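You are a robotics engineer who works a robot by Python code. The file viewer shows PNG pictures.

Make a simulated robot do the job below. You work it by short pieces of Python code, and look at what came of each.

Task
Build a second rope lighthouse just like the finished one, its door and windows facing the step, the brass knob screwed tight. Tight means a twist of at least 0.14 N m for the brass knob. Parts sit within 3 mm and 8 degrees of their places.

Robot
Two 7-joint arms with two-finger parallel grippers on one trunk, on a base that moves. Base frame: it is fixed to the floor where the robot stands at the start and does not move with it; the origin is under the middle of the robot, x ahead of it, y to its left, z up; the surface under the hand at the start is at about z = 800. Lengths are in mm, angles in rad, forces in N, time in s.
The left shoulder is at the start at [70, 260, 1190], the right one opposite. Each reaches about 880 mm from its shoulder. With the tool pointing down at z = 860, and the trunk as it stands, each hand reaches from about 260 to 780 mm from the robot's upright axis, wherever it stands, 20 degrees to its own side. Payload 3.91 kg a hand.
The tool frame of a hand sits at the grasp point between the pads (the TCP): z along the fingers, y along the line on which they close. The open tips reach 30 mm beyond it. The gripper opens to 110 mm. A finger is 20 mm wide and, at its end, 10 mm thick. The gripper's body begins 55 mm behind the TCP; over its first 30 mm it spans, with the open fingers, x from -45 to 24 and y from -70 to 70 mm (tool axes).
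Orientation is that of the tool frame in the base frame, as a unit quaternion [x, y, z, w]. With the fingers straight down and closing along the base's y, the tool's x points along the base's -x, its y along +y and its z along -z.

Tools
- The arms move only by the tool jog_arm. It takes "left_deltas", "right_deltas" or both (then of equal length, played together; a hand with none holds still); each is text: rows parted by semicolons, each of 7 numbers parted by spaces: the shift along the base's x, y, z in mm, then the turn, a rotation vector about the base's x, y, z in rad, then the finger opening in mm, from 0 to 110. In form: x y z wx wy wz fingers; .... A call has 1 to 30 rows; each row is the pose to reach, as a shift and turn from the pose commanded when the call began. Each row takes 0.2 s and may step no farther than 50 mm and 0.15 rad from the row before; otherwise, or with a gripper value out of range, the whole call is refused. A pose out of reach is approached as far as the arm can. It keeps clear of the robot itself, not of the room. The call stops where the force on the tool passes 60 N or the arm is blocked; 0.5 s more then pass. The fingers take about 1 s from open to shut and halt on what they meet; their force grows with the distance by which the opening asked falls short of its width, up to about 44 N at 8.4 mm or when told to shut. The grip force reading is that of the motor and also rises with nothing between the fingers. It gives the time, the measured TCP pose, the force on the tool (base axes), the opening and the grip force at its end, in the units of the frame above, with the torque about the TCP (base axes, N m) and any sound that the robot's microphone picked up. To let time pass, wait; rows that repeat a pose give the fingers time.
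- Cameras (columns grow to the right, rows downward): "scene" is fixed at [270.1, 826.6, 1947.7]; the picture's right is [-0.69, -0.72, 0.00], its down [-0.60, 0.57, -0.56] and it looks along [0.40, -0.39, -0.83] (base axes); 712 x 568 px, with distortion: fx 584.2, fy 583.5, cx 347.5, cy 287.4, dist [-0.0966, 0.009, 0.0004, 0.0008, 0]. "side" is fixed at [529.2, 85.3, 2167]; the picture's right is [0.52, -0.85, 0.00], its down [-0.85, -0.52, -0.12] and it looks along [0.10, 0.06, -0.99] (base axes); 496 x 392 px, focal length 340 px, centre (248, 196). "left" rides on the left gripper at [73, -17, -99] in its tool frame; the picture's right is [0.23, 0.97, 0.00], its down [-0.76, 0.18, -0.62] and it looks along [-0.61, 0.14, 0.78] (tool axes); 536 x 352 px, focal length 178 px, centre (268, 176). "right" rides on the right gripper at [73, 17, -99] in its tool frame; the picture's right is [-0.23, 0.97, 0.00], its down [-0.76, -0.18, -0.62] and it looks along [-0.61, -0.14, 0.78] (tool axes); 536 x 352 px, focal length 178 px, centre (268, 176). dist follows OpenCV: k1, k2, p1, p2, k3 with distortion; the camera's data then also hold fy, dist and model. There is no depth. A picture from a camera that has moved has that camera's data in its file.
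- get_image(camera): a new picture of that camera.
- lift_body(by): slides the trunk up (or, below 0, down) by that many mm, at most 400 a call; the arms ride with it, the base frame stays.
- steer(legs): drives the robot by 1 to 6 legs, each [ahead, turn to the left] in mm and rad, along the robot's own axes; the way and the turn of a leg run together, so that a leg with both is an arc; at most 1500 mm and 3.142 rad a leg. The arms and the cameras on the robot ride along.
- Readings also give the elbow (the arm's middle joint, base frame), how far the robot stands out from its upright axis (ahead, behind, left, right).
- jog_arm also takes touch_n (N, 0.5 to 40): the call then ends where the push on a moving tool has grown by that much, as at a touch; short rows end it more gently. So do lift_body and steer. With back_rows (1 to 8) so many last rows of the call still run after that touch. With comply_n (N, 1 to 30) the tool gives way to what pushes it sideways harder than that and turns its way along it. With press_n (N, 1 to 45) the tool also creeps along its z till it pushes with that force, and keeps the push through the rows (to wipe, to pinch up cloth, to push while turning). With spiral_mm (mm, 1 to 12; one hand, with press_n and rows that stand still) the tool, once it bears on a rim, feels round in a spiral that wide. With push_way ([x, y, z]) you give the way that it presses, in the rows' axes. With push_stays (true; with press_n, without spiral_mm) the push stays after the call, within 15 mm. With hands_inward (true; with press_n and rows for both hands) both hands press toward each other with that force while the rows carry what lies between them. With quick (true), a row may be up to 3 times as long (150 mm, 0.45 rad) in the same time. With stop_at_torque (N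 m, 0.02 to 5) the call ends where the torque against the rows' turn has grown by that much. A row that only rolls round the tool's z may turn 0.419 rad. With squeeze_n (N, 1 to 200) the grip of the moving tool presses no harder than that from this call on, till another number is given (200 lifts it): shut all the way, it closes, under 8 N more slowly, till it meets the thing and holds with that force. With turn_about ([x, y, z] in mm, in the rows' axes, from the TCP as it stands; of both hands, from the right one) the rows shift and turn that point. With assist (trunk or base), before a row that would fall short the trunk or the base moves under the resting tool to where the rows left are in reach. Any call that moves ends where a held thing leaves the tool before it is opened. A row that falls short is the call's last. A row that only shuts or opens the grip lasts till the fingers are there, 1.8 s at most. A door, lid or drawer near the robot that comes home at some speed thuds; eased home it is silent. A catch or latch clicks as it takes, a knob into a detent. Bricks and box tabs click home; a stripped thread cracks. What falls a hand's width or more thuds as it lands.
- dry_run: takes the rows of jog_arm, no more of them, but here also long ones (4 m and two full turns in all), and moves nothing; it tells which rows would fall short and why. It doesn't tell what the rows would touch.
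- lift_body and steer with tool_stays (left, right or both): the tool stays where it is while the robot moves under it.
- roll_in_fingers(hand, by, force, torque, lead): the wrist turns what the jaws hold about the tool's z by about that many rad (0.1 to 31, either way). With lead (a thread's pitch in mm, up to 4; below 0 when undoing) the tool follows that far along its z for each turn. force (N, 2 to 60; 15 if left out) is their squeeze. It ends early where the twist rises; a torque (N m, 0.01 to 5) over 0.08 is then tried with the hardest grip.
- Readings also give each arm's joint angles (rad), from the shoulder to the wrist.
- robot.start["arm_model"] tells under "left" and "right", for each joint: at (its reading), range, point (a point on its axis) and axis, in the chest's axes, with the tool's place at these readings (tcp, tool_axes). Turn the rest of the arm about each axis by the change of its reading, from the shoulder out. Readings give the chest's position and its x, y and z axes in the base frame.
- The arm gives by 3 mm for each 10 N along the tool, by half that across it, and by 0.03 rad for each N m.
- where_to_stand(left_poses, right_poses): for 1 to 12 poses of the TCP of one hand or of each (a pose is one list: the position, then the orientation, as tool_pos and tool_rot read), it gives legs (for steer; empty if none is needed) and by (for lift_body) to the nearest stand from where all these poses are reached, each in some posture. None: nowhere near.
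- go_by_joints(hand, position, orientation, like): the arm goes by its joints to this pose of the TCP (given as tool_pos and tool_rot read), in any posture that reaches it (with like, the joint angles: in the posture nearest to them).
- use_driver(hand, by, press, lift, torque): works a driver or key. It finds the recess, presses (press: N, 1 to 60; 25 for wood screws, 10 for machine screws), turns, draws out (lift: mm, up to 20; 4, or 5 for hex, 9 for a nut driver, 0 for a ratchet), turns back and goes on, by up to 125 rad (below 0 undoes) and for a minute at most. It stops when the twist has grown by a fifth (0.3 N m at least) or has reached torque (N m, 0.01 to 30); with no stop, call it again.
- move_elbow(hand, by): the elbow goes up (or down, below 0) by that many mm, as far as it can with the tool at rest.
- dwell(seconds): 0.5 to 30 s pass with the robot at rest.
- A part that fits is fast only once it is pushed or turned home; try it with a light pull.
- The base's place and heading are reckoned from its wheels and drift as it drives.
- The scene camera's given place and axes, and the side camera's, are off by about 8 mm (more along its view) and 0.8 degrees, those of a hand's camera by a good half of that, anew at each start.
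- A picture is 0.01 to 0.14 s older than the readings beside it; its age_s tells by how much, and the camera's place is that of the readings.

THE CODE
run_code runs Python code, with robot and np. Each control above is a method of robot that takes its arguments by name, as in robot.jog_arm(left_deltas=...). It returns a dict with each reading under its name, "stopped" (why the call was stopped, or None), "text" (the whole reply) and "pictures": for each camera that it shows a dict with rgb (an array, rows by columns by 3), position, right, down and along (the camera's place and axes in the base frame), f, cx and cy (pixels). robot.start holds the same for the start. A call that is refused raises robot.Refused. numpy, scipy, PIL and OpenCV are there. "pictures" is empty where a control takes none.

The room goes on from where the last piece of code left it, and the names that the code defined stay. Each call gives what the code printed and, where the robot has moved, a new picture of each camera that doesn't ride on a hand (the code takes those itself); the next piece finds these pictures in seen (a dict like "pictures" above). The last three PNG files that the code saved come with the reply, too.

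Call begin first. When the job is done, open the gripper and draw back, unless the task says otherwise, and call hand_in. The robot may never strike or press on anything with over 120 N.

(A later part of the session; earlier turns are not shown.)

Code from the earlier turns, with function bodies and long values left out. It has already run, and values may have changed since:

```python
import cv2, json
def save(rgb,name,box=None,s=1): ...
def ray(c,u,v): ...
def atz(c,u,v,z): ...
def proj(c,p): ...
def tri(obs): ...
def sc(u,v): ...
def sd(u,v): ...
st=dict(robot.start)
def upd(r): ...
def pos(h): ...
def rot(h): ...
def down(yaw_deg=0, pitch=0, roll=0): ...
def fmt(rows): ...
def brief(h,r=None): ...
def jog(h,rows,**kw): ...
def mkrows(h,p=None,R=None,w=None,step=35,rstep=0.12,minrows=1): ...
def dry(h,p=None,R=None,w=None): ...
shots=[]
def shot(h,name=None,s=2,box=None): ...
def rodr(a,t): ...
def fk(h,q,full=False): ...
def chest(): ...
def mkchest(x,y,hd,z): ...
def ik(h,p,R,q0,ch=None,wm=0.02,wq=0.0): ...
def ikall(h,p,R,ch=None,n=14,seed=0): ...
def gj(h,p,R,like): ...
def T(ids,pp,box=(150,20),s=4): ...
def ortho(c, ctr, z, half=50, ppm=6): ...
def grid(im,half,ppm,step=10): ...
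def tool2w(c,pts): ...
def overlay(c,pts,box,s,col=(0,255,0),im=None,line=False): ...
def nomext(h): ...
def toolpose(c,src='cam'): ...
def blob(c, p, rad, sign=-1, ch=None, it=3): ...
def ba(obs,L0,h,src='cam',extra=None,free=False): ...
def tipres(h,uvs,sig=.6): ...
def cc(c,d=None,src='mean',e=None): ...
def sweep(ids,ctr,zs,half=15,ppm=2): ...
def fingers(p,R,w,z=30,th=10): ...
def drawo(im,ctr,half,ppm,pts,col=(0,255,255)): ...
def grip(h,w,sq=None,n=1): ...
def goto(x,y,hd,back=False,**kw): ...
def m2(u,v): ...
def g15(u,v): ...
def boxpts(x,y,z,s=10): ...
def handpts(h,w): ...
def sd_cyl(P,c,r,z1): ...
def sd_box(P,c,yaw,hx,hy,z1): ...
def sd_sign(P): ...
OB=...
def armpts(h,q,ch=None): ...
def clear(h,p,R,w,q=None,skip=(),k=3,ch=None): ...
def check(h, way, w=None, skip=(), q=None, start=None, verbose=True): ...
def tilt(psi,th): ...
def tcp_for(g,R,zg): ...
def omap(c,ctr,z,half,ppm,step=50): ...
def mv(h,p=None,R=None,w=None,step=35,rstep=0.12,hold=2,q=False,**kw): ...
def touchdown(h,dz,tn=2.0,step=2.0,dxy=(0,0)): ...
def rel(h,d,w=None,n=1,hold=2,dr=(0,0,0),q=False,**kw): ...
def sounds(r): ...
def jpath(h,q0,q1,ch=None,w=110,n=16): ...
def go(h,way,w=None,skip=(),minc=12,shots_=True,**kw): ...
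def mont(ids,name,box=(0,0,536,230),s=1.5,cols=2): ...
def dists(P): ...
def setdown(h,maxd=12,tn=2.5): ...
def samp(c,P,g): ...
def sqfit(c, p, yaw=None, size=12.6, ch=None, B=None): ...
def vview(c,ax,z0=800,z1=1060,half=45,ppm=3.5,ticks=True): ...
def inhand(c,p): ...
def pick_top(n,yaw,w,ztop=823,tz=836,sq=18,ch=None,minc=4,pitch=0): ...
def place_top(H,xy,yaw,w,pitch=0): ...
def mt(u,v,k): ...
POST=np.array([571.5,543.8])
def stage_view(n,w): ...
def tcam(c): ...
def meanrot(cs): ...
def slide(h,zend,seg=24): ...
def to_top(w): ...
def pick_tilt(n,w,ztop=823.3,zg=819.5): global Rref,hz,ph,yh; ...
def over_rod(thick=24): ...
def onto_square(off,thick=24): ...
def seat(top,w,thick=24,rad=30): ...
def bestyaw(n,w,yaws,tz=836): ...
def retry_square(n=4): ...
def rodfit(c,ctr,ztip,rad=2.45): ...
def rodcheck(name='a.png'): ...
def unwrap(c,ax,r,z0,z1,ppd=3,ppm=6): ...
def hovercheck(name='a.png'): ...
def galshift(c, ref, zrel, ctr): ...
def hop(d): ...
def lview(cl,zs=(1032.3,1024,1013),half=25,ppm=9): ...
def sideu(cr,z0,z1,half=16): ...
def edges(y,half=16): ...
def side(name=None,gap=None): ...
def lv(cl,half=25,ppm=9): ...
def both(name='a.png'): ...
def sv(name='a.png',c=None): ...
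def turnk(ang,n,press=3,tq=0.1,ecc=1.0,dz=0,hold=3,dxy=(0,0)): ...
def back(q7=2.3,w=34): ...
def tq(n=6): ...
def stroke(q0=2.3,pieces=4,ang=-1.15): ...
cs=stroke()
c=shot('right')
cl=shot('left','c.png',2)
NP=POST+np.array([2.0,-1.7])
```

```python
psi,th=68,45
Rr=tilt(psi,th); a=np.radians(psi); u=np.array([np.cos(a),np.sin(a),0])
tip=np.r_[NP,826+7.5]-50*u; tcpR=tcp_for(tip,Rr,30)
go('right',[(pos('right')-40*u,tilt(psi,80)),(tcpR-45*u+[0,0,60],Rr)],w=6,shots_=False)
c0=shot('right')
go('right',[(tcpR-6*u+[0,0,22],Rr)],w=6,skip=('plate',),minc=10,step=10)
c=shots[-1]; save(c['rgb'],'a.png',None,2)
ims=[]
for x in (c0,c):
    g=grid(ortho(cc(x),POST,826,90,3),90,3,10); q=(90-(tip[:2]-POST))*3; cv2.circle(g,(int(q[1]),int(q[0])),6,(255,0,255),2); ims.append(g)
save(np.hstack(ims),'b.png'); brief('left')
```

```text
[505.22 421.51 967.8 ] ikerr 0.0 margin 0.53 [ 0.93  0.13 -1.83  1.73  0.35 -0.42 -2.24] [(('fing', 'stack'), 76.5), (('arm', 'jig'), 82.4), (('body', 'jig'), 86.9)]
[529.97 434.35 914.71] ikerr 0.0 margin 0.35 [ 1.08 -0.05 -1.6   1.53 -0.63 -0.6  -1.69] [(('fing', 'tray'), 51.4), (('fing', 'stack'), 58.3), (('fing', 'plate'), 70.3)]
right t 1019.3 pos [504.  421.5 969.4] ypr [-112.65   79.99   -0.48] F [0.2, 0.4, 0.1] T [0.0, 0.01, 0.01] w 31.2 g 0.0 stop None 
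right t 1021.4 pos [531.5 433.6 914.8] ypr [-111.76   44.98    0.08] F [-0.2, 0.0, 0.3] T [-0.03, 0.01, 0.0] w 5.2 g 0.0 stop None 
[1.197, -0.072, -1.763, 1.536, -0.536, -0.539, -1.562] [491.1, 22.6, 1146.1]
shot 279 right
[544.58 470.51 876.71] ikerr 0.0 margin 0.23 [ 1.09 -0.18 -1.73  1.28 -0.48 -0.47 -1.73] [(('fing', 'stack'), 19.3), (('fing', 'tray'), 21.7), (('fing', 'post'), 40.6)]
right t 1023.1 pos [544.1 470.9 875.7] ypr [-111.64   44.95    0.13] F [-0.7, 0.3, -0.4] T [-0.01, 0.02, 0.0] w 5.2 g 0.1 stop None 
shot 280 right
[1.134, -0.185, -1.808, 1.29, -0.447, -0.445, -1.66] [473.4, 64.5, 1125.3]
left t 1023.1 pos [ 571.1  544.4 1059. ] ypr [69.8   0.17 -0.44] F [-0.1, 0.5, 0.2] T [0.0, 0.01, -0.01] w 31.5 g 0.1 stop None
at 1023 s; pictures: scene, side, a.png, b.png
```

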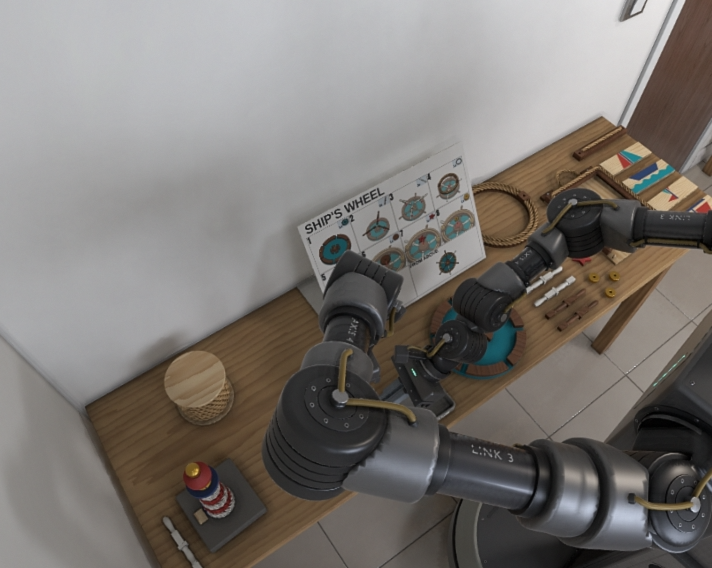

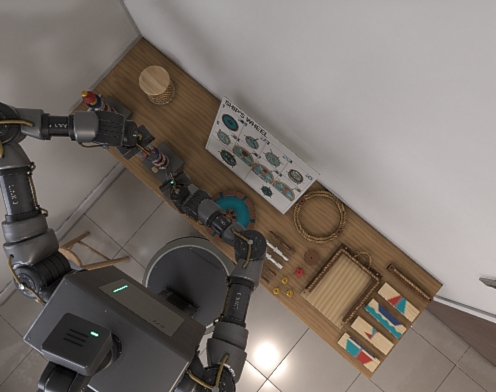

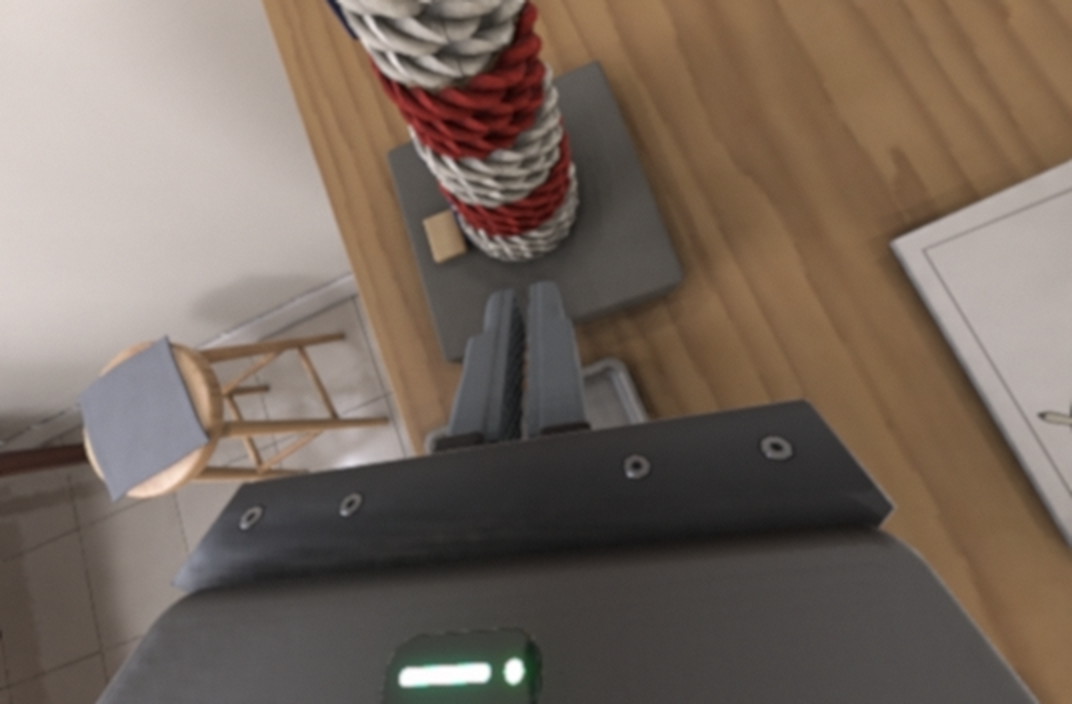

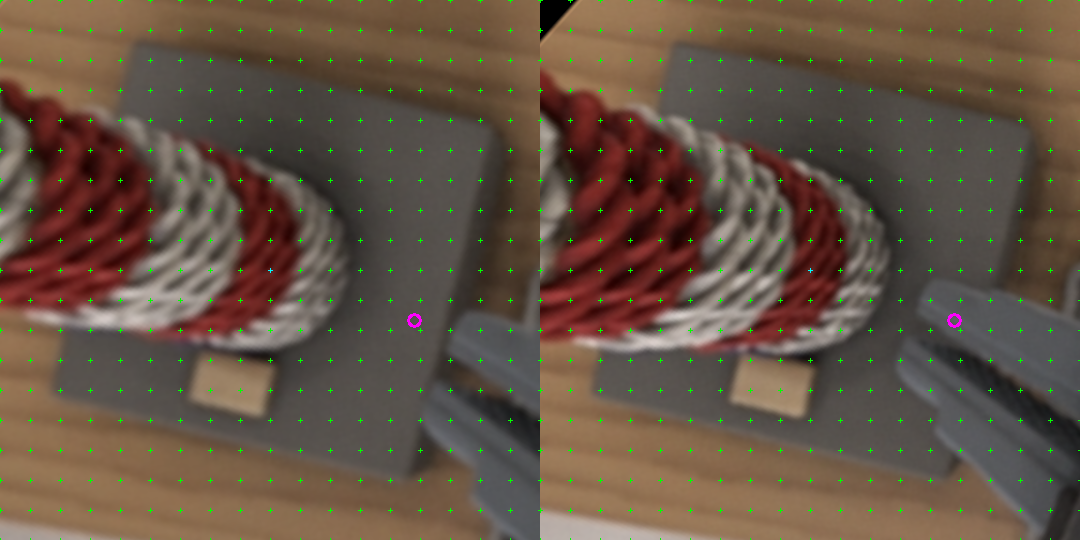

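```python
con=np.array([592.4,492.3]); tip=np.r_[con,826+7.1]+7.1*u; tcpR=tcp_for(tip,Rr,30); print(tcpR)
go('right',[(tcpR+[0,0,20],Rr),(tcpR+[0,0,7],Rr)],w=6,skip=('plate',),minc=6,step=10)
r=touchdown('right',14,3,1.0)
r=rel('right',[0,0,0],hold=3)
c=shot('right','a.png',2)
g=grid(ortho(cc(c),POST,826,90,3),90,3,10); q=(90-(con-POST))*3; cv2.circle(g,(int(q[1]),int(q[0])),6,(255,0,255),2); save(g,'b.png')
```

```text
[587.11 479.21 854.31]
[587.11 479.21 874.31] ikerr 0.0 margin 0.17 [ 1.11 -0.23 -1.72  1.08 -0.48 -0.33 -1.78] [(('fing', 'stack'), 6.9), (('fing', 'post'), 27.9), (('fing', 'tray'), 34.1)]
[587.11 479.21 861.31] ikerr 0.0 margin 0.17 [ 1.06 -0.23 -1.68  1.04 -0.47 -0.33 -1.86] [(('fing', 'stack'), 6.9), (('fing', 'tray'), 25.0), (('fing', 'post'), 27.9)]
right t 1024.6 pos [586.5 479.4 872.9] ypr [-112.59   45.18   -0.85] F [0.9, -0.1, 0.1] T [0.01, 0.0, -0.01] w 5.2 g 0.2 stop None 
shot 281 right
right t 1025.5 pos [588.  479.3 862.6] ypr [-111.81   44.78    0.54] F [-1.1, -0.6, 0.5] T [-0.03, -0.02, -0.05] w 5.2 g 0.1 stop None 
shot 282 right
[1.133, -0.25, -1.815, 1.052, -0.426, -0.291, -1.723] [467.4, 88.2, 1128.2]
right t 1028.0 pos [586.8 479.7 855.8] ypr [-111.85   44.69    0.45] F [0.8, 0.0, 1.5] T [-0.02, -0.04, 0.0] w 5.2 g 0.0 stop stopped in row 10 (right hand): the force on the tool changed by as much as was asked; the commanded pose now lies on the row's line, as far along as the tool got 
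right [586.8 479.8 855.8] F [-0.9, -1.1, 0.1] mean [-0.22, -0.34, 0.55] T [-0.01, -0.02, -0.02] w 5.2 stop None []
shot 283 right
at 1029 s; pictures: scene, side, a.png, b.png
```

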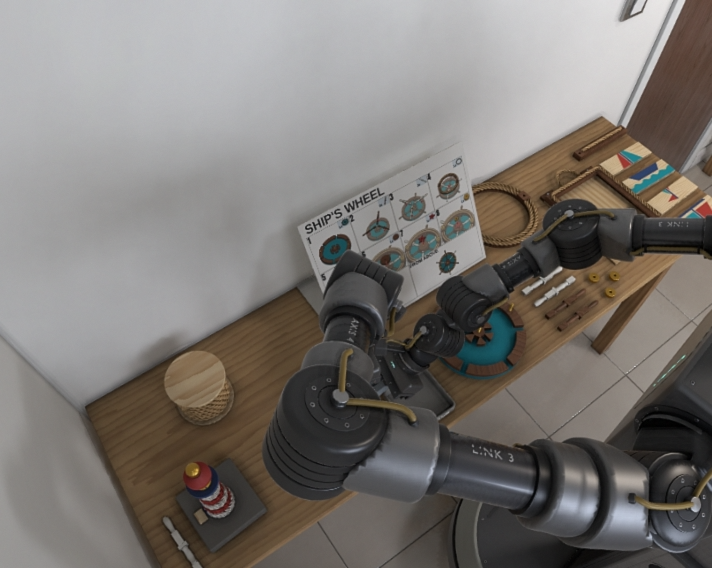

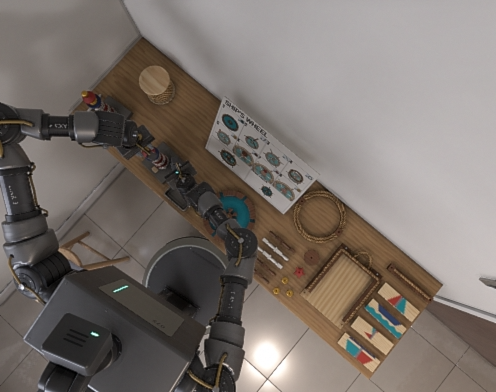

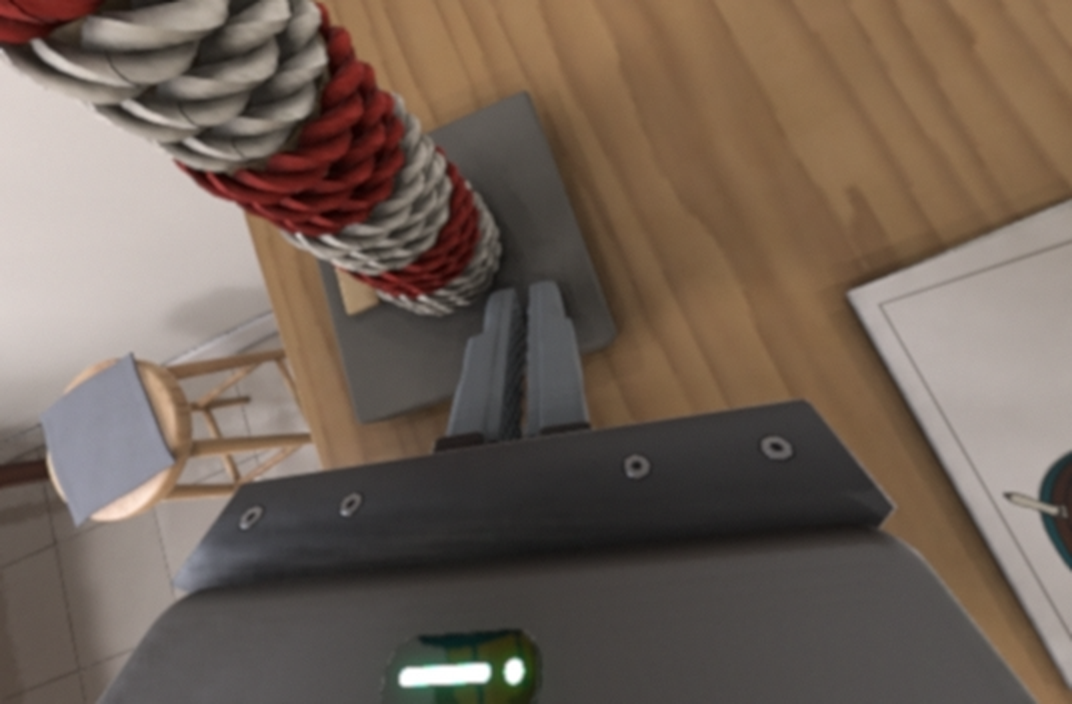

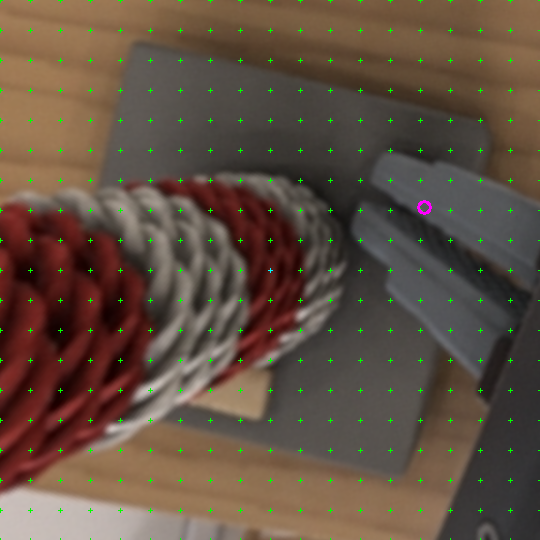

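```python
r=jog('right',[[0,0,0,0,0,0,6]]*10,press_n=18,push_way=[0,0,-1],push_stays=True); brief('right',r); print(r.get('right_mean force'))
rp=shot('right')
grip('left',42,None,2)
r=rel('left',[1.8,-1.6,0],n=2,hold=3)
ls=[shot('left')]
for q in (-0.75,0.8,2.3):
    back(q,42); ls.append(shot('left'))
brief('right')
ims=[]
for x in ls:
    cw=cc(x); print(cw['tp']); Rref=cw['tR']
    ims.append(grid(ortho(tcam(x),[0,0],1043.5-cw['tp'][2],18,10),18,10,5))
save(np.hstack(ims),'a.png')
```

```text
right t 1031.1 pos [586.9 480.8 855.7] ypr [-111.78   45.94    0.42] F [0.3, -0.1, 17.6] T [0.25, -0.06, -0.01] w 5.2 g 0.0 stop None 
[-0.13, -0.41, 15.44]
shot 284 right
left t 1032.7 pos [ 572.   543.5 1059.8] ypr [69.8  -0.02 -0.57] F [-0.4, -0.2, 0.0] T [0.01, 0.0, -0.03] w 41.6 g 0.0 stop None 
left [ 573.   541.3 1060. ] F [-0.3, 0.3, -0.8] mean [0.33, 0.01, -0.1] T [-0.01, 0.0, -0.01] w 41.6 stop None []
shot 285 left
left t 1035.8 pos [ 573.   541.4 1059.8] ypr [159.38   0.44  -0.78] F [0.1, 0.2, -0.3] T [0.02, 0.0, -0.02] w 41.6 g 0.0 stop None 
shot 286 left
left t 1037.8 pos [ 572.1  543.5 1058.2] ypr [-111.86    0.29   -0.22] F [0.3, -0.6, 0.6] T [0.0, 0.0, 0.0] w 41.6 g 0.1 stop None 
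shot 287 left
left t 1039.6 pos [ 573.1  541.6 1059.4] ypr [-25.41  -0.05  -0.22] F [-0.5, -0.7, -0.6] T [0.02, 0.01, 0.0] w 41.6 g 0.2 stop None 
shot 288 left
right t 1039.6 pos [586.4 481.1 855.6] ypr [-111.87   46.06    0.46] F [-0.1, -0.8, 18.5] T [0.27, -0.05, -0.01] w 5.2 g 0.1 stop None 
[ 572.7   541.39 1059.42]
[ 572.99  541.94 1059.79]
[ 571.74  542.9  1058.24]
[ 573.29  541.69 1058.96]
at 1040 s; pictures: scene, side, a.png
```

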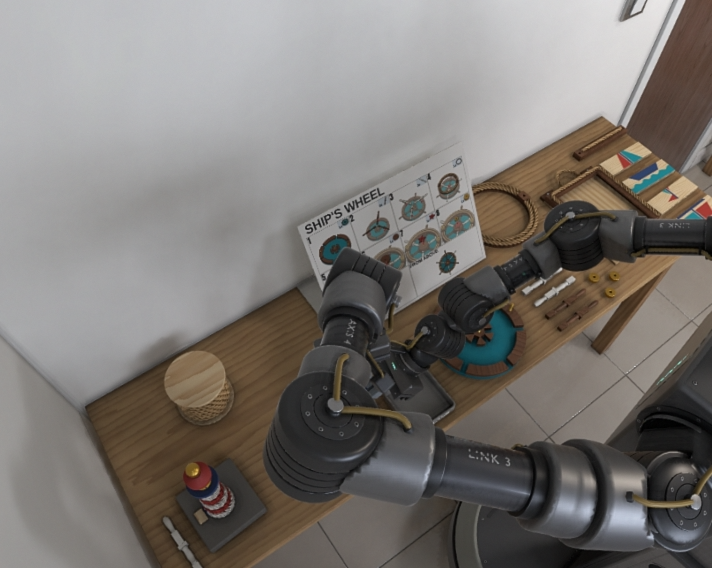

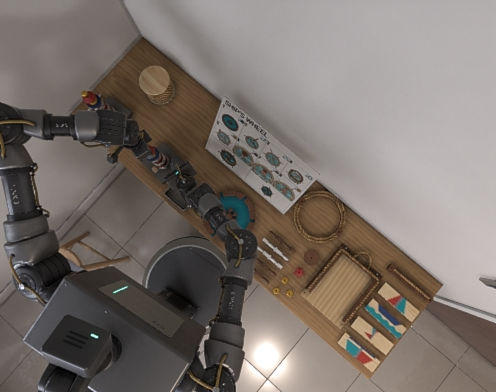

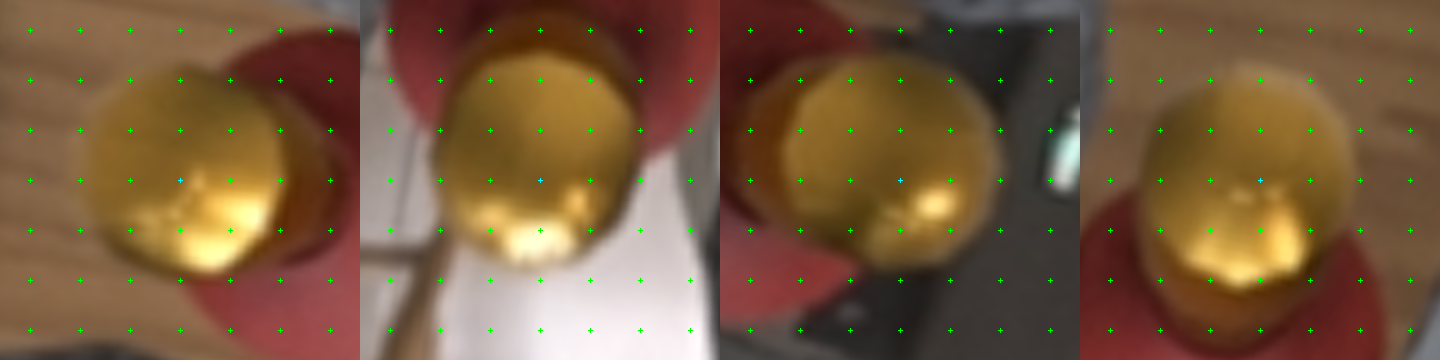

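```python
r=rel('left',[.5,.8,0],hold=3)
t0=tq(8)
grip('left',0,35,2); r=rel('left',[0,0,0],hold=3); F=np.array(r['left_mean force'])
for k in range(5):
    r=turnk(-.7,14,ecc=0,press=None,tq=0.10,dxy=F[:2]*.12,dz=-.1); F=np.array(r.get('left_mean force') or st['left_force']); t=tq(5); print('  right F',st['right_force'])
    if r['stopped'] or abs(t-t0)>.09 or np.hypot(*F[:2])>9: break
c=shot('right')
save(np.hstack([cv2.resize(x['rgb'][20:230,140:330],(570,630),interpolation=cv2.INTER_CUBIC) for x in (rp,c)]),'a.png')
```

```text
left [ 573.6  543.8 1058.8] F [0.0, -0.1, 0.5] mean [0.02, 0.05, -0.17] T [0.06, 0.0, -0.01] w 41.6 stop None []
T [ 0.01 -0.01  0.  ] sd [0.01 0.02 0.01] F [ 0.2 -0.1 -0. ] q7 2.281 []
left t 1045.9 pos [ 573.6  544.  1058.6] ypr [-25.65   0.07  -0.72] F [0.4, 1.3, 0.0] T [0.03, 0.04, -0.01] w 20.7 g 32.4 stop None 
left [ 573.6  544.  1058.6] F [0.0, 1.5, 0.1] mean [0.14, 1.82, 0.27] T [-0.01, 0.04, 0.01] w 20.7 stop None []
[ 573.8  544.2 1058.6] q7 2.028 mean None T [-0.02, 0.05, -0.05] w 20.7 stop stopped in row 7 (left hand): the torque grew by the amount asked; the commanded pose is now the measured one []
T [-0.01  0.03 -0.01] sd [0.01 0.01 0.01] F [0.4 1.8 0.5] q7 2.03 []
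  right F [-0.1, -0.7, 19.0]
shot 289 right
at 1052 s; pictures: scene, side, a.png
```

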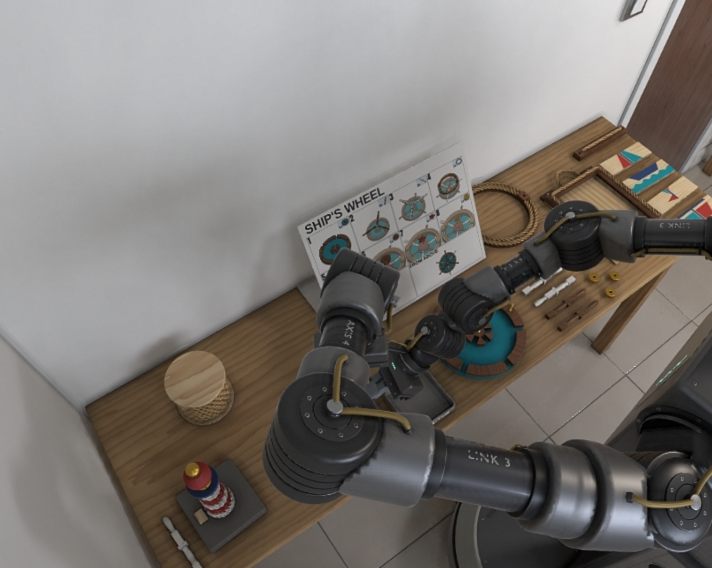

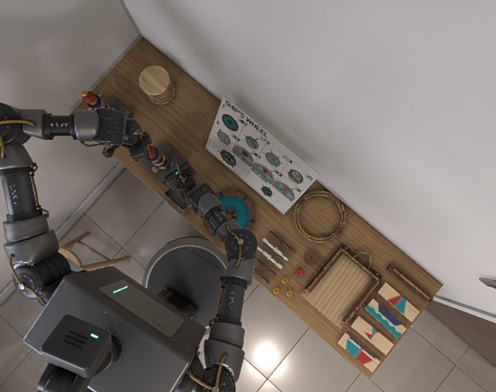

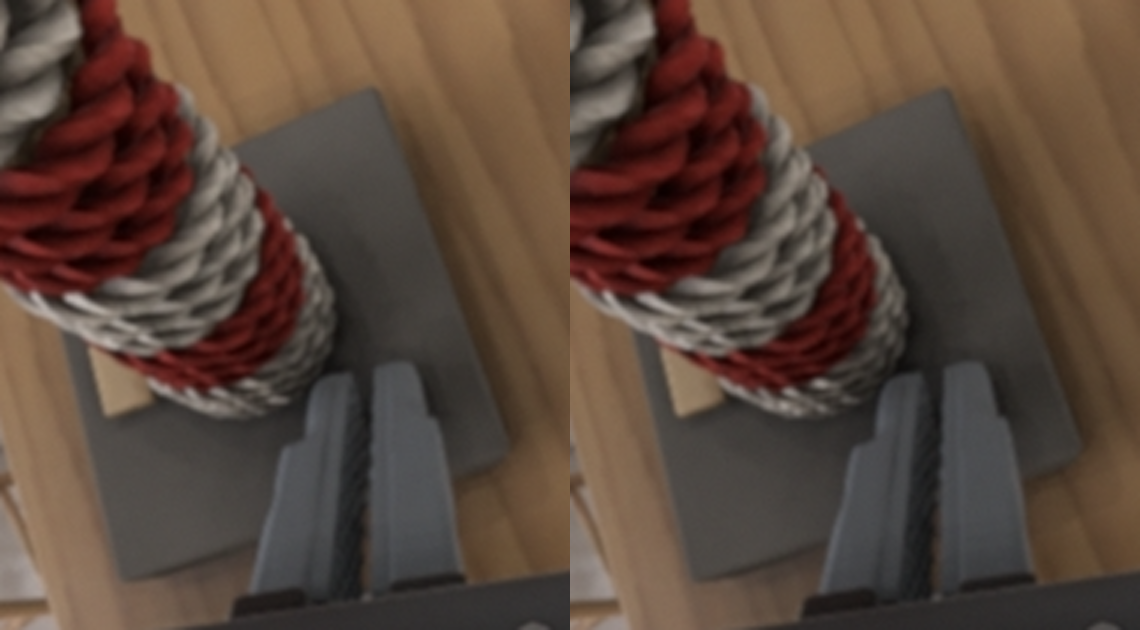

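```python
log=[]
for k in range(10):
    r=turnk(-.06,3,ecc=0,press=None,tq=0.25,hold=1); t=tq(4); log.append((st['left_joint angles'][6],r['left_wrist_torque'][2],t))
    if r['stopped'] or t>.185: break
print(np.round(log,3)); brief('right')
c=shot('right')
save(np.hstack([cv2.resize(x['rgb'][20:230,140:330],(570,630),interpolation=cv2.INTER_CUBIC) for x in (rp,c)]),'a.png')
```

```text
[ 573.9  544.2 1058.6] q7 1.972 mean None T [0.0, 0.06, 0.05] w 20.7 stop None []
T [-0.03  0.06  0.02] sd [0.01 0.02 0.03] F [0.2 2.2 0.5] q7 1.972 []
[ 573.9  544.2 1058.6] q7 1.913 mean None T [0.0, 0.05, 0.11] w 20.7 stop None []
T [-0.02  0.03  0.06] sd [0.02 0.03 0.01] F [-0.1  1.9 -0. ] q7 1.909 []
[ 574.   544.3 1058.6] q7 1.857 mean None T [0.03, -0.01, 0.09] w 20.7 stop None []
T [0.   0.05 0.06] sd [0.02 0.01 0.02] F [ 0.   1.8 -0. ] q7 1.855 []
[ 574.   544.3 1058.6] q7 1.791 mean None T [0.0, 0.06, 0.12] w 20.7 stop None []
T [-0.03  0.04  0.04] sd [0.01 0.02 0.02] F [2.  0.2 0.8] q7 1.789 []
[ 574.   544.3 1058.6] q7 1.738 mean None T [-0.05, 0.04, 0.11] w 20.7 stop None []
T [-0.01  0.01  0.05] sd [0.01 0.01 0.03] F [ 2.6 -0.1  0.3] q7 1.735 []
[ 574.1  544.2 1058.6] q7 1.677 mean None T [-0.03, 0.02, 0.12] w 20.7 stop None []
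T [0.01 0.06 0.04] sd [0.01 0.01 0.01] F [2.2 3.  1.1] q7 1.674 []
[ 574.6  544.9 1059.2] q7 1.618 mean None T [-0.05, 0.05, 0.11] w 20.7 stop None []
T [-0.02  0.05  0.04] sd [0.01 0.01 0.02] F [-0.2  1.8  0.4] q7 1.616 []
[ 574.6  544.9 1059.2] q7 1.557 mean None T [0.02, 0.11, 0.11] w 20.7 stop None []
T [-0.01  0.04  0.07] sd [0.02 0.01 0.01] F [2.7 0.3 0.8] q7 1.553 []
[ 574.7  544.9 1059.2] q7 1.499 mean None T [-0.06, 0.03, 0.14] w 20.4 stop None []
T [-0.01  0.01  0.04] sd [0.01 0.02 0.01] F [ 2.4 -0.2  0.5] q7 1.496 []
[ 574.7  544.9 1059.2] q7 1.44 mean None T [0.01, 0.02, 0.12] w 20.9 stop None []
T [ 0.01 -0.01  0.04] sd [0.01 0.01 0.02] F [3.9 1.5 1.4] q7 1.438 []
[[1.97 0.05 0.02]
 [1.91 0.11 0.06]
 [1.85 0.09 0.06]
 [1.79 0.12 0.04]
 [1.74 0.11 0.05]
 [1.67 0.12 0.04]
 [1.62 0.11 0.04]
 [1.55 0.11 0.07]
 [1.5  0.14 0.04]
 [1.44 0.12 0.04]]
right t 1082.3 pos [587.2 481.  855.6] ypr [-111.94   45.87    0.46] F [0.9, 0.7, 17.4] T [0.25, -0.06, -0.02] w 5.2 g 0.1 stop None 
shot 290 right
at 1082 s; pictures: scene, side, a.png
```

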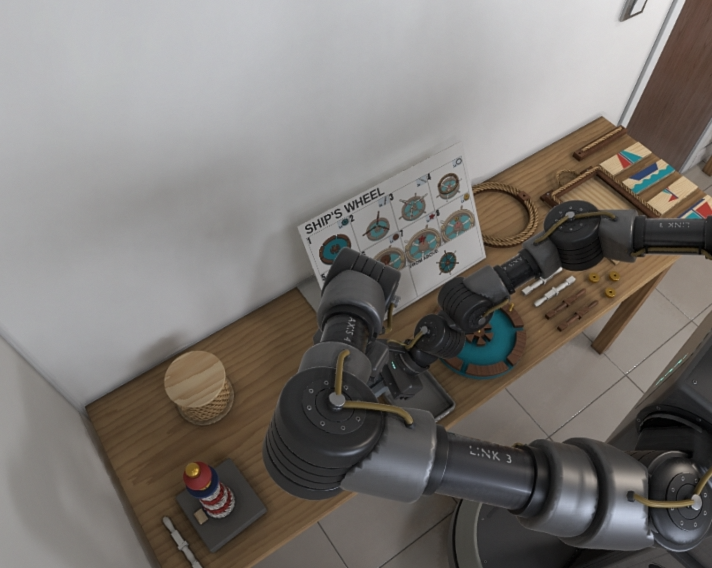

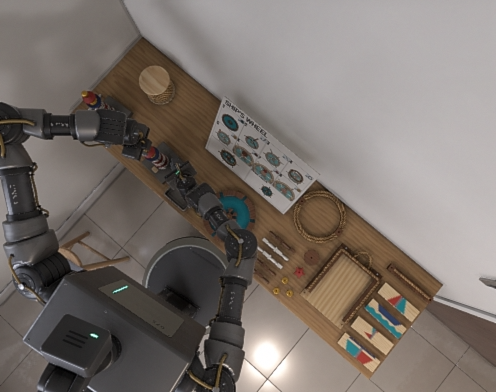

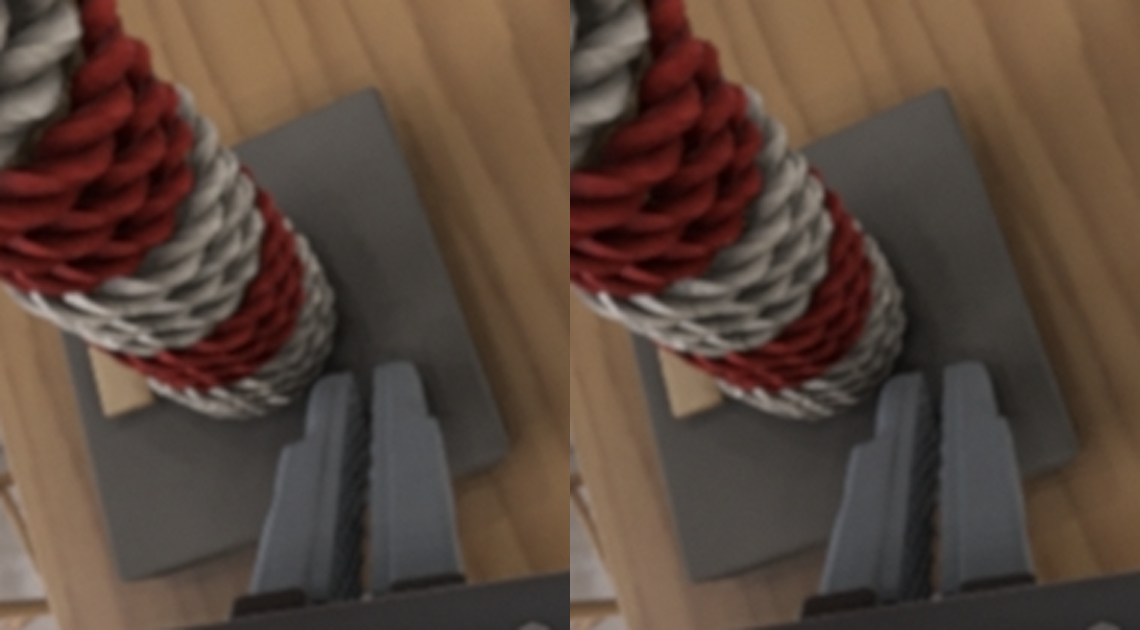

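```python
grip('left',0,200,2)
r=rel('left',[.4,.2,0],hold=3); F=np.array(r['left_mean force'])
ls=[shot('left')]; log=[]
for k in range(3):
    r=turnk(-.26,6,ecc=0,press=None,tq=0.2,hold=0,dxy=F[:2]*.12,dz=-.04); T=r['left_wrist_torque'][2]; ls.append(shot('left')); t=tq(3); F=np.array(st['left_force']); log.append((st['left_joint angles'][6],T,t))
    if r['stopped'] or T>.2: break
print(np.round(log,3)); brief('right')
save(np.hstack([cv2.resize(x['rgb'][105:180,245:295],(350,525),interpolation=cv2.INTER_CUBIC) for x in ls]),'b.png')
c=shot('right')
save(np.hstack([cv2.resize(x['rgb'][20:230,140:330],(570,630),interpolation=cv2.INTER_CUBIC) for x in (rp,c)]),'a.png')
```

```text
left t 1083.0 pos [ 574.7  544.9 1059.2] ypr [-74.06   0.04  -0.32] F [3.2, 2.1, 0.7] T [0.0, -0.24, -0.01] w 20.5 g 43.5 stop None 
left [ 574.8  544.9 1059.2] F [-1.8, 1.5, 0.4] mean [-0.48, 0.88, 0.71] T [0.02, -0.33, 0.0] w 20.5 stop None []
shot 291 left
[ 575.1  544.9 1059.2] q7 1.182 mean None T [-0.03, 0.06, 0.13] w 20.5 stop None []
shot 292 left
T [-0.01  0.03  0.07] sd [0.02 0.01 0.01] F [2.1 0.5 1. ] q7 1.178 []
[ 574.2  543.5 1060.1] q7 0.934 mean None T [-0.03, 0.03, 0.13] w 20.5 stop None []
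shot 293 left
T [ 0.13 -0.12  0.08] sd [0.04 0.02 0.02] F [-0.2  1.5  0.4] q7 0.923 []
[ 574.5  543.4 1060. ] q7 0.675 mean None T [-0.04, 0.01, 0.2] w 20.5 stop None []
shot 294 left
T [-0.02  0.    0.07] sd [0.03 0.01 0.01] F [ 2.4 -0.2  0.8] q7 0.672 []
[[1.18 0.13 0.07]
 [0.92 0.13 0.08]
 [0.67 0.2  0.07]]
right t 1096.1 pos [587.  480.7 855.6] ypr [-111.78   45.94    0.42] F [0.1, -1.2, 18.6] T [0.25, -0.04, 0.01] w 5.2 g 0.0 stop None 
shot 295 right
at 1096 s; pictures: scene, side, b.png, a.png
```

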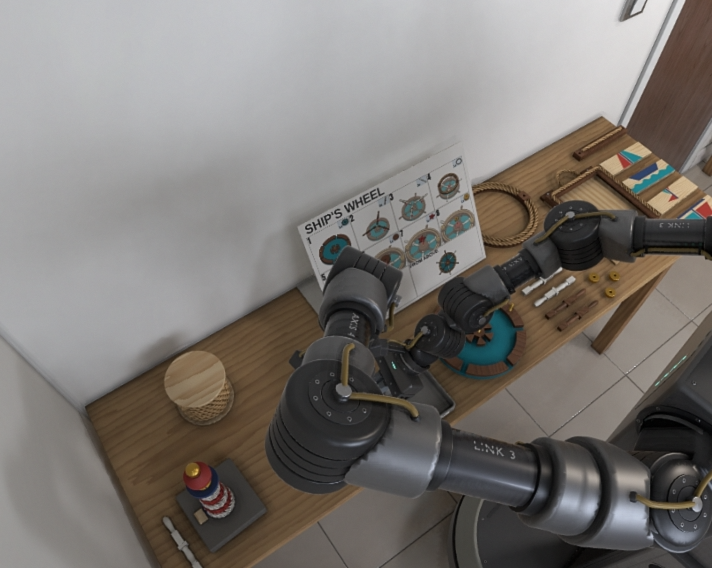

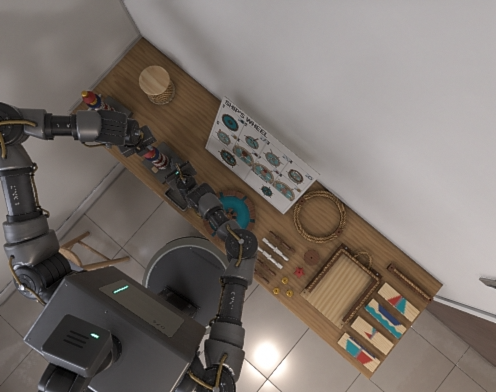

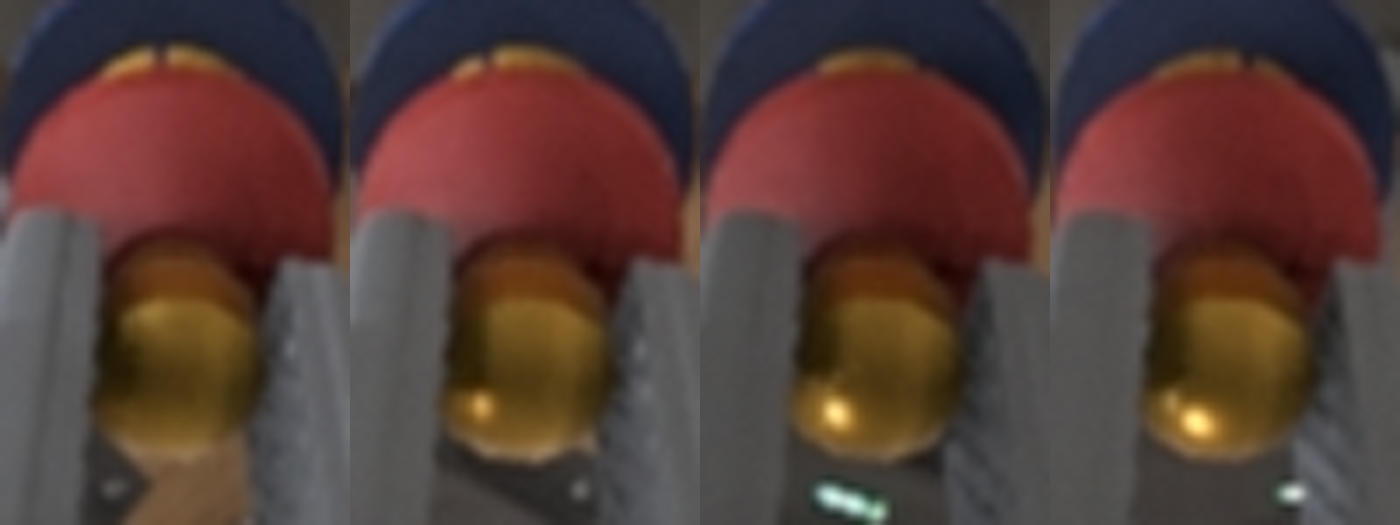

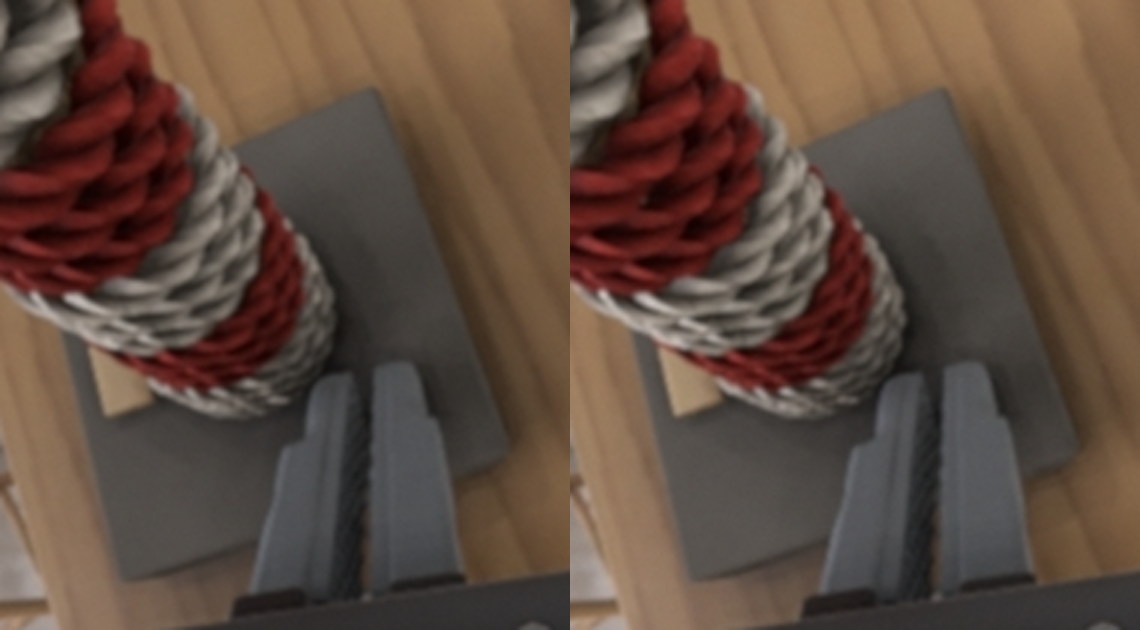

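```python
def samples(n,step=.04):
    L=[]
    for k in range(n):
        r=jog('left',[[0,0,0,0,0,-step*i/2,0] for i in (1,2)],stop_at_torque=0.25); L.append(r['left_wrist_torque'][2])
        if r['stopped'] or sounds(r): print(r['stopped'],sounds(r)); break
    print(L,'mean %.3f'%np.mean(L[1:] or L),'q7',st['left_joint angles'][6],'F',st['left_force'],'w',st['left_width'],'right',st['right_force']); return L
L=samples(8)
c=shot('right'); cl=shot('left')
save(np.hstack([cv2.resize(x['rgb'][20:230,140:330],(570,630),interpolation=cv2.INTER_CUBIC) for x in (rp,c)]+[cv2.resize(cl['rgb'][105:180,245:295],(420,630),interpolation=cv2.INTER_CUBIC)]),'a.png')
```

```text
[0.2, 0.25, 0.16, 0.24, 0.14, 0.23, 0.16, 0.22] mean 0.200 q7 0.36 F [3.0, -1.0, 1.1] w 20.5 right [-0.1, 0.6, 16.9]
shot 296 right
shot 297 left
at 1102 s; pictures: scene, side, a.png
```

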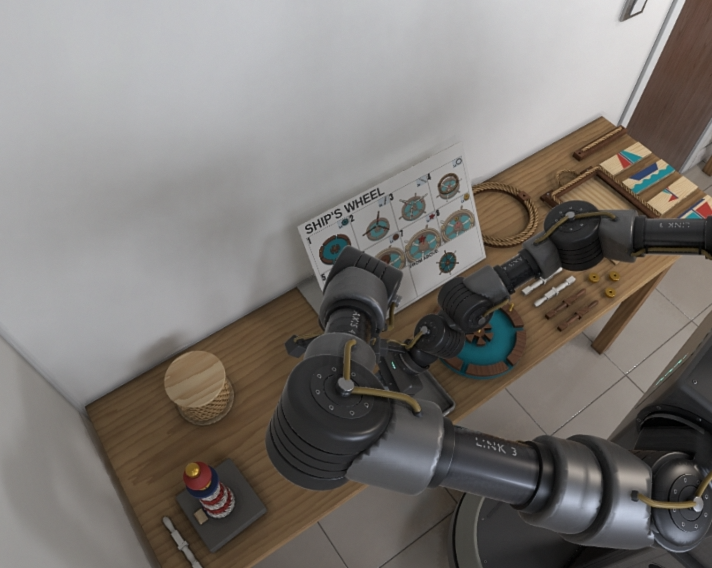

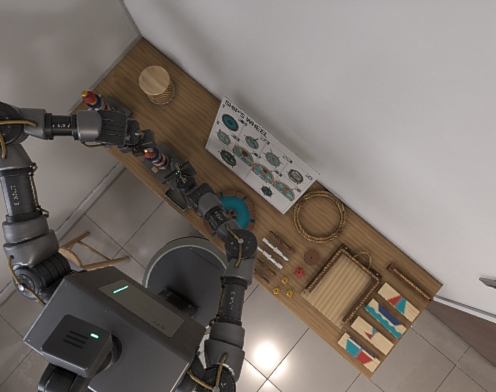

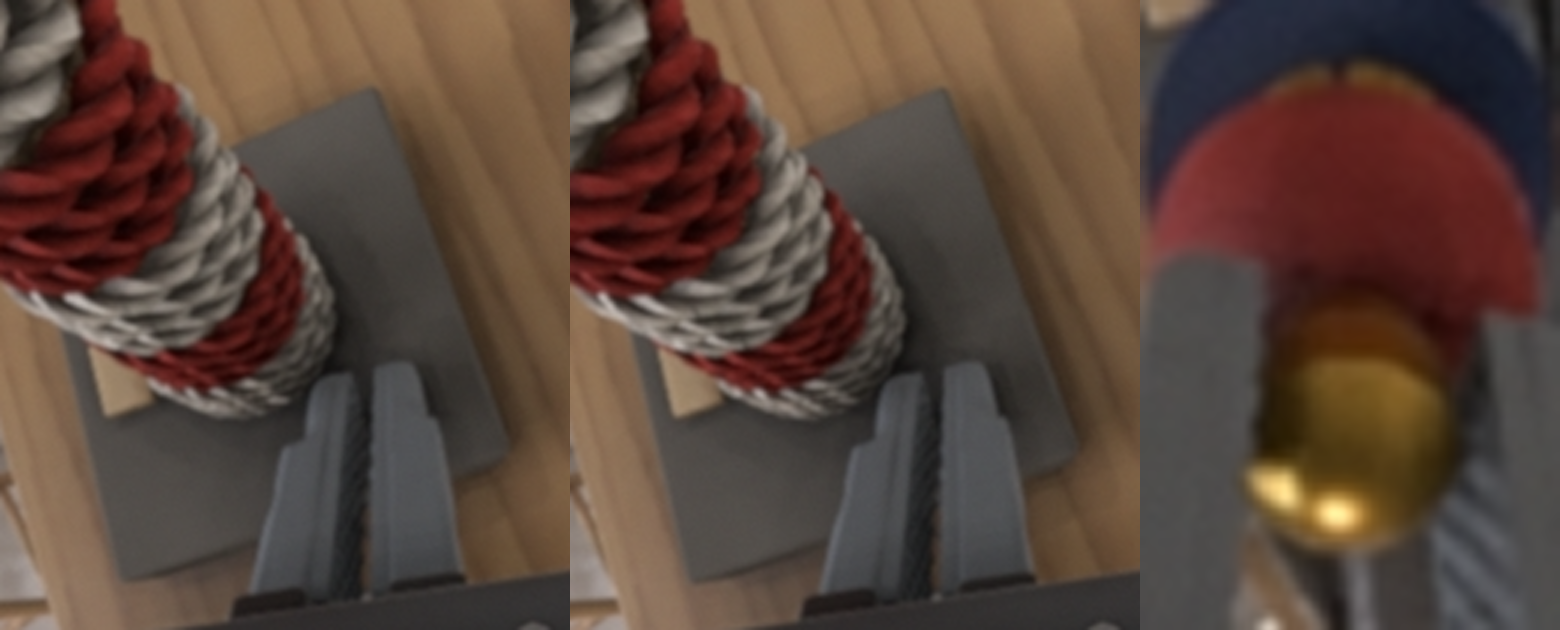

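```python
grip('left',30,None,2); t0=tq(6)
grip('left',0,200,2); r=rel('left',[0,0,0],hold=3); t1=tq(4)
q0=st['left_joint angles'][6]
r=jog('left',[[0,0,0,0,0,-.008*i,0] for i in range(1,31)],stop_at_torque=0.2); print(r['stopped'],r['left_wrist_torque'],q0-st['left_joint angles'][6],sounds(r),st['left_force'])
tq(3); brief('right')
```

```text
left t 1103.0 pos [ 572.8  543.6 1060.1] ypr [-137.29    0.23   -0.9 ] F [-0.3, 0.1, -0.3] T [0.0, -0.01, 0.0] w 30.5 g 0.0 stop None 
T [ 0.01 -0.01 -0.  ] sd [0.02 0.02 0.03] F [0.2 0.  0.1] q7 0.354 []
left t 1106.8 pos [ 573.6  542.3 1060.3] ypr [-137.19    0.29   -0.75] F [2.2, -1.3, 0.5] T [-0.03, 0.0, 0.04] w 20.4 g 43.7 stop None 
left [ 573.6  542.3 1060.3] F [2.2, -1.8, -0.9] mean [1.95, -2.31, 0.16] T [-0.05, -0.05, 0.02] w 20.4 stop None []
T [-0.05 -0.04 -0.02] sd [0.04 0.01 0.01] F [ 2.4 -1.8  0. ] q7 0.356 []
stopped in row 4 (left hand): the torque grew by the amount asked; the commanded pose is now the measured one [-0.06, 0.04, -0.04] 0.01699999999999996 [] [1.7, -0.4, 1.4]
T [-0.    0.03 -0.03] sd [0.01 0.01 0.01] F [ 1.6 -0.4  1.4] q7 0.339 []
right t 1112.5 pos [587. 480. 855.] ypr [-111.82   45.85    0.51] F [0.2, -0.9, 16.2] T [0.23, -0.07, -0.02] w 5.2 g 0.0 stop None
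at 1112 s; pictures: scene, side
```

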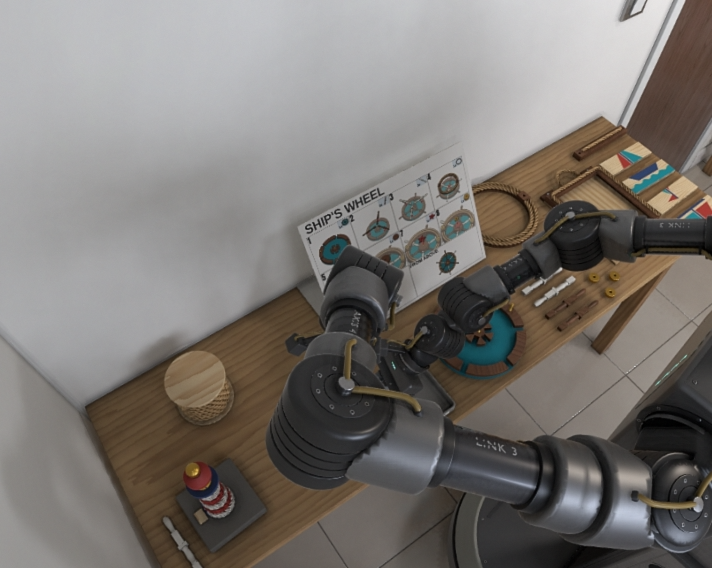

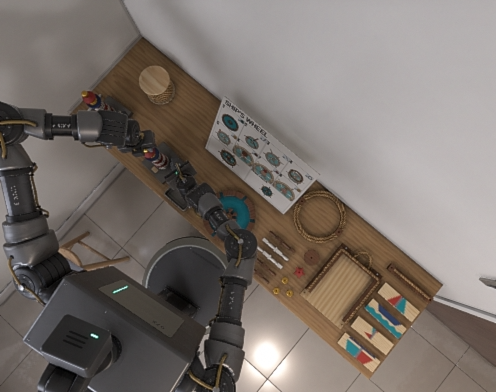

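```python
grip('left',50,None,2)
r=rel('left',[0,0,25],n=4,touch_n=5)
r=rel('left',[0,0,50],n=3)
c1=shot('right')
r=rel('right',[0,0,12],n=6,hold=3); brief('right')
r=rel('right',np.r_[-25*u[:2],25],n=5,hold=2,touch_n=5)
OB['stack']=('c',[573.8,542.8],30,1050); OB.pop('post'); OB['plate']=('b',[573.8,542.8],-15,62,62,826)
go('right',[(np.array([530,410,935.]),Rr)],w=6,minc=10)
c=shots[-1]; save(c['rgb'],'a.png',None,2); save(grid(ortho(cc(c),POST,826,90,4),90,4,10),'b.png'); brief('left')
```

```text
left t 1113.2 pos [ 573.7  544.5 1058.8] ypr [-138.16    0.27   -0.39] F [-0.4, -0.6, -0.5] T [0.02, -0.02, -0.01] w 50.4 g 0.0 stop None 
left [ 574.1  544.7 1084.4] F [0.7, -0.1, -0.4] mean [-0.01, -0.08, 0.07] T [0.01, -0.01, 0.0] w 50.4 stop None []
left [ 571.3  544.4 1136.2] F [-0.9, 0.1, 0.2] mean [-0.05, 0.46, 0.15] T [0.0, 0.0, -0.03] w 50.4 stop None []
shot 298 right
right [586.4 478.3 857. ] F [0.0, -0.1, 1.1] mean [0.29, -0.33, -0.11] T [0.0, -0.02, 0.03] w 5.2 stop None []
right t 1117.8 pos [586.4 478.3 857. ] ypr [-111.73   44.82    0.57] F [0.0, -0.1, 1.1] T [0.0, -0.02, 0.03] w 5.2 g 0.0 stop None 
right [578.6 456.5 882. ] F [-0.3, 0.0, -0.5] mean [-0.01, -0.26, 0.26] T [0.0, 0.03, 0.0] w 5.2 stop None []
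[530. 410. 935.] ikerr 0.0 margin 0.33 [ 1.16  0.01 -1.64  1.64 -0.65 -0.59 -1.59] [(('fing', 'tray'), 45.2), (('fing', 'stack'), 50.9), (('fing', 'plate'), 63.4)]
right t 1120.9 pos [528.  406.7 935. ] ypr [-112.06   45.08    0.03] F [-0.5, 0.2, 0.3] T [0.04, -0.01, 0.02] w 5.2 g 0.1 stop None 
shot 299 right
[1.232, 0.0, -1.74, 1.658, -0.583, -0.572, -1.504] [499.1, -4.5, 1157.9]
left t 1120.9 pos [ 576.   543.8 1135. ] ypr [-138.16   -0.01   -0.62] F [-0.3, -0.8, 0.0] T [0.02, 0.0, 0.04] w 50.4 g 0.0 stop None
at 1121 s; pictures: scene, side, a.png, b.png
```

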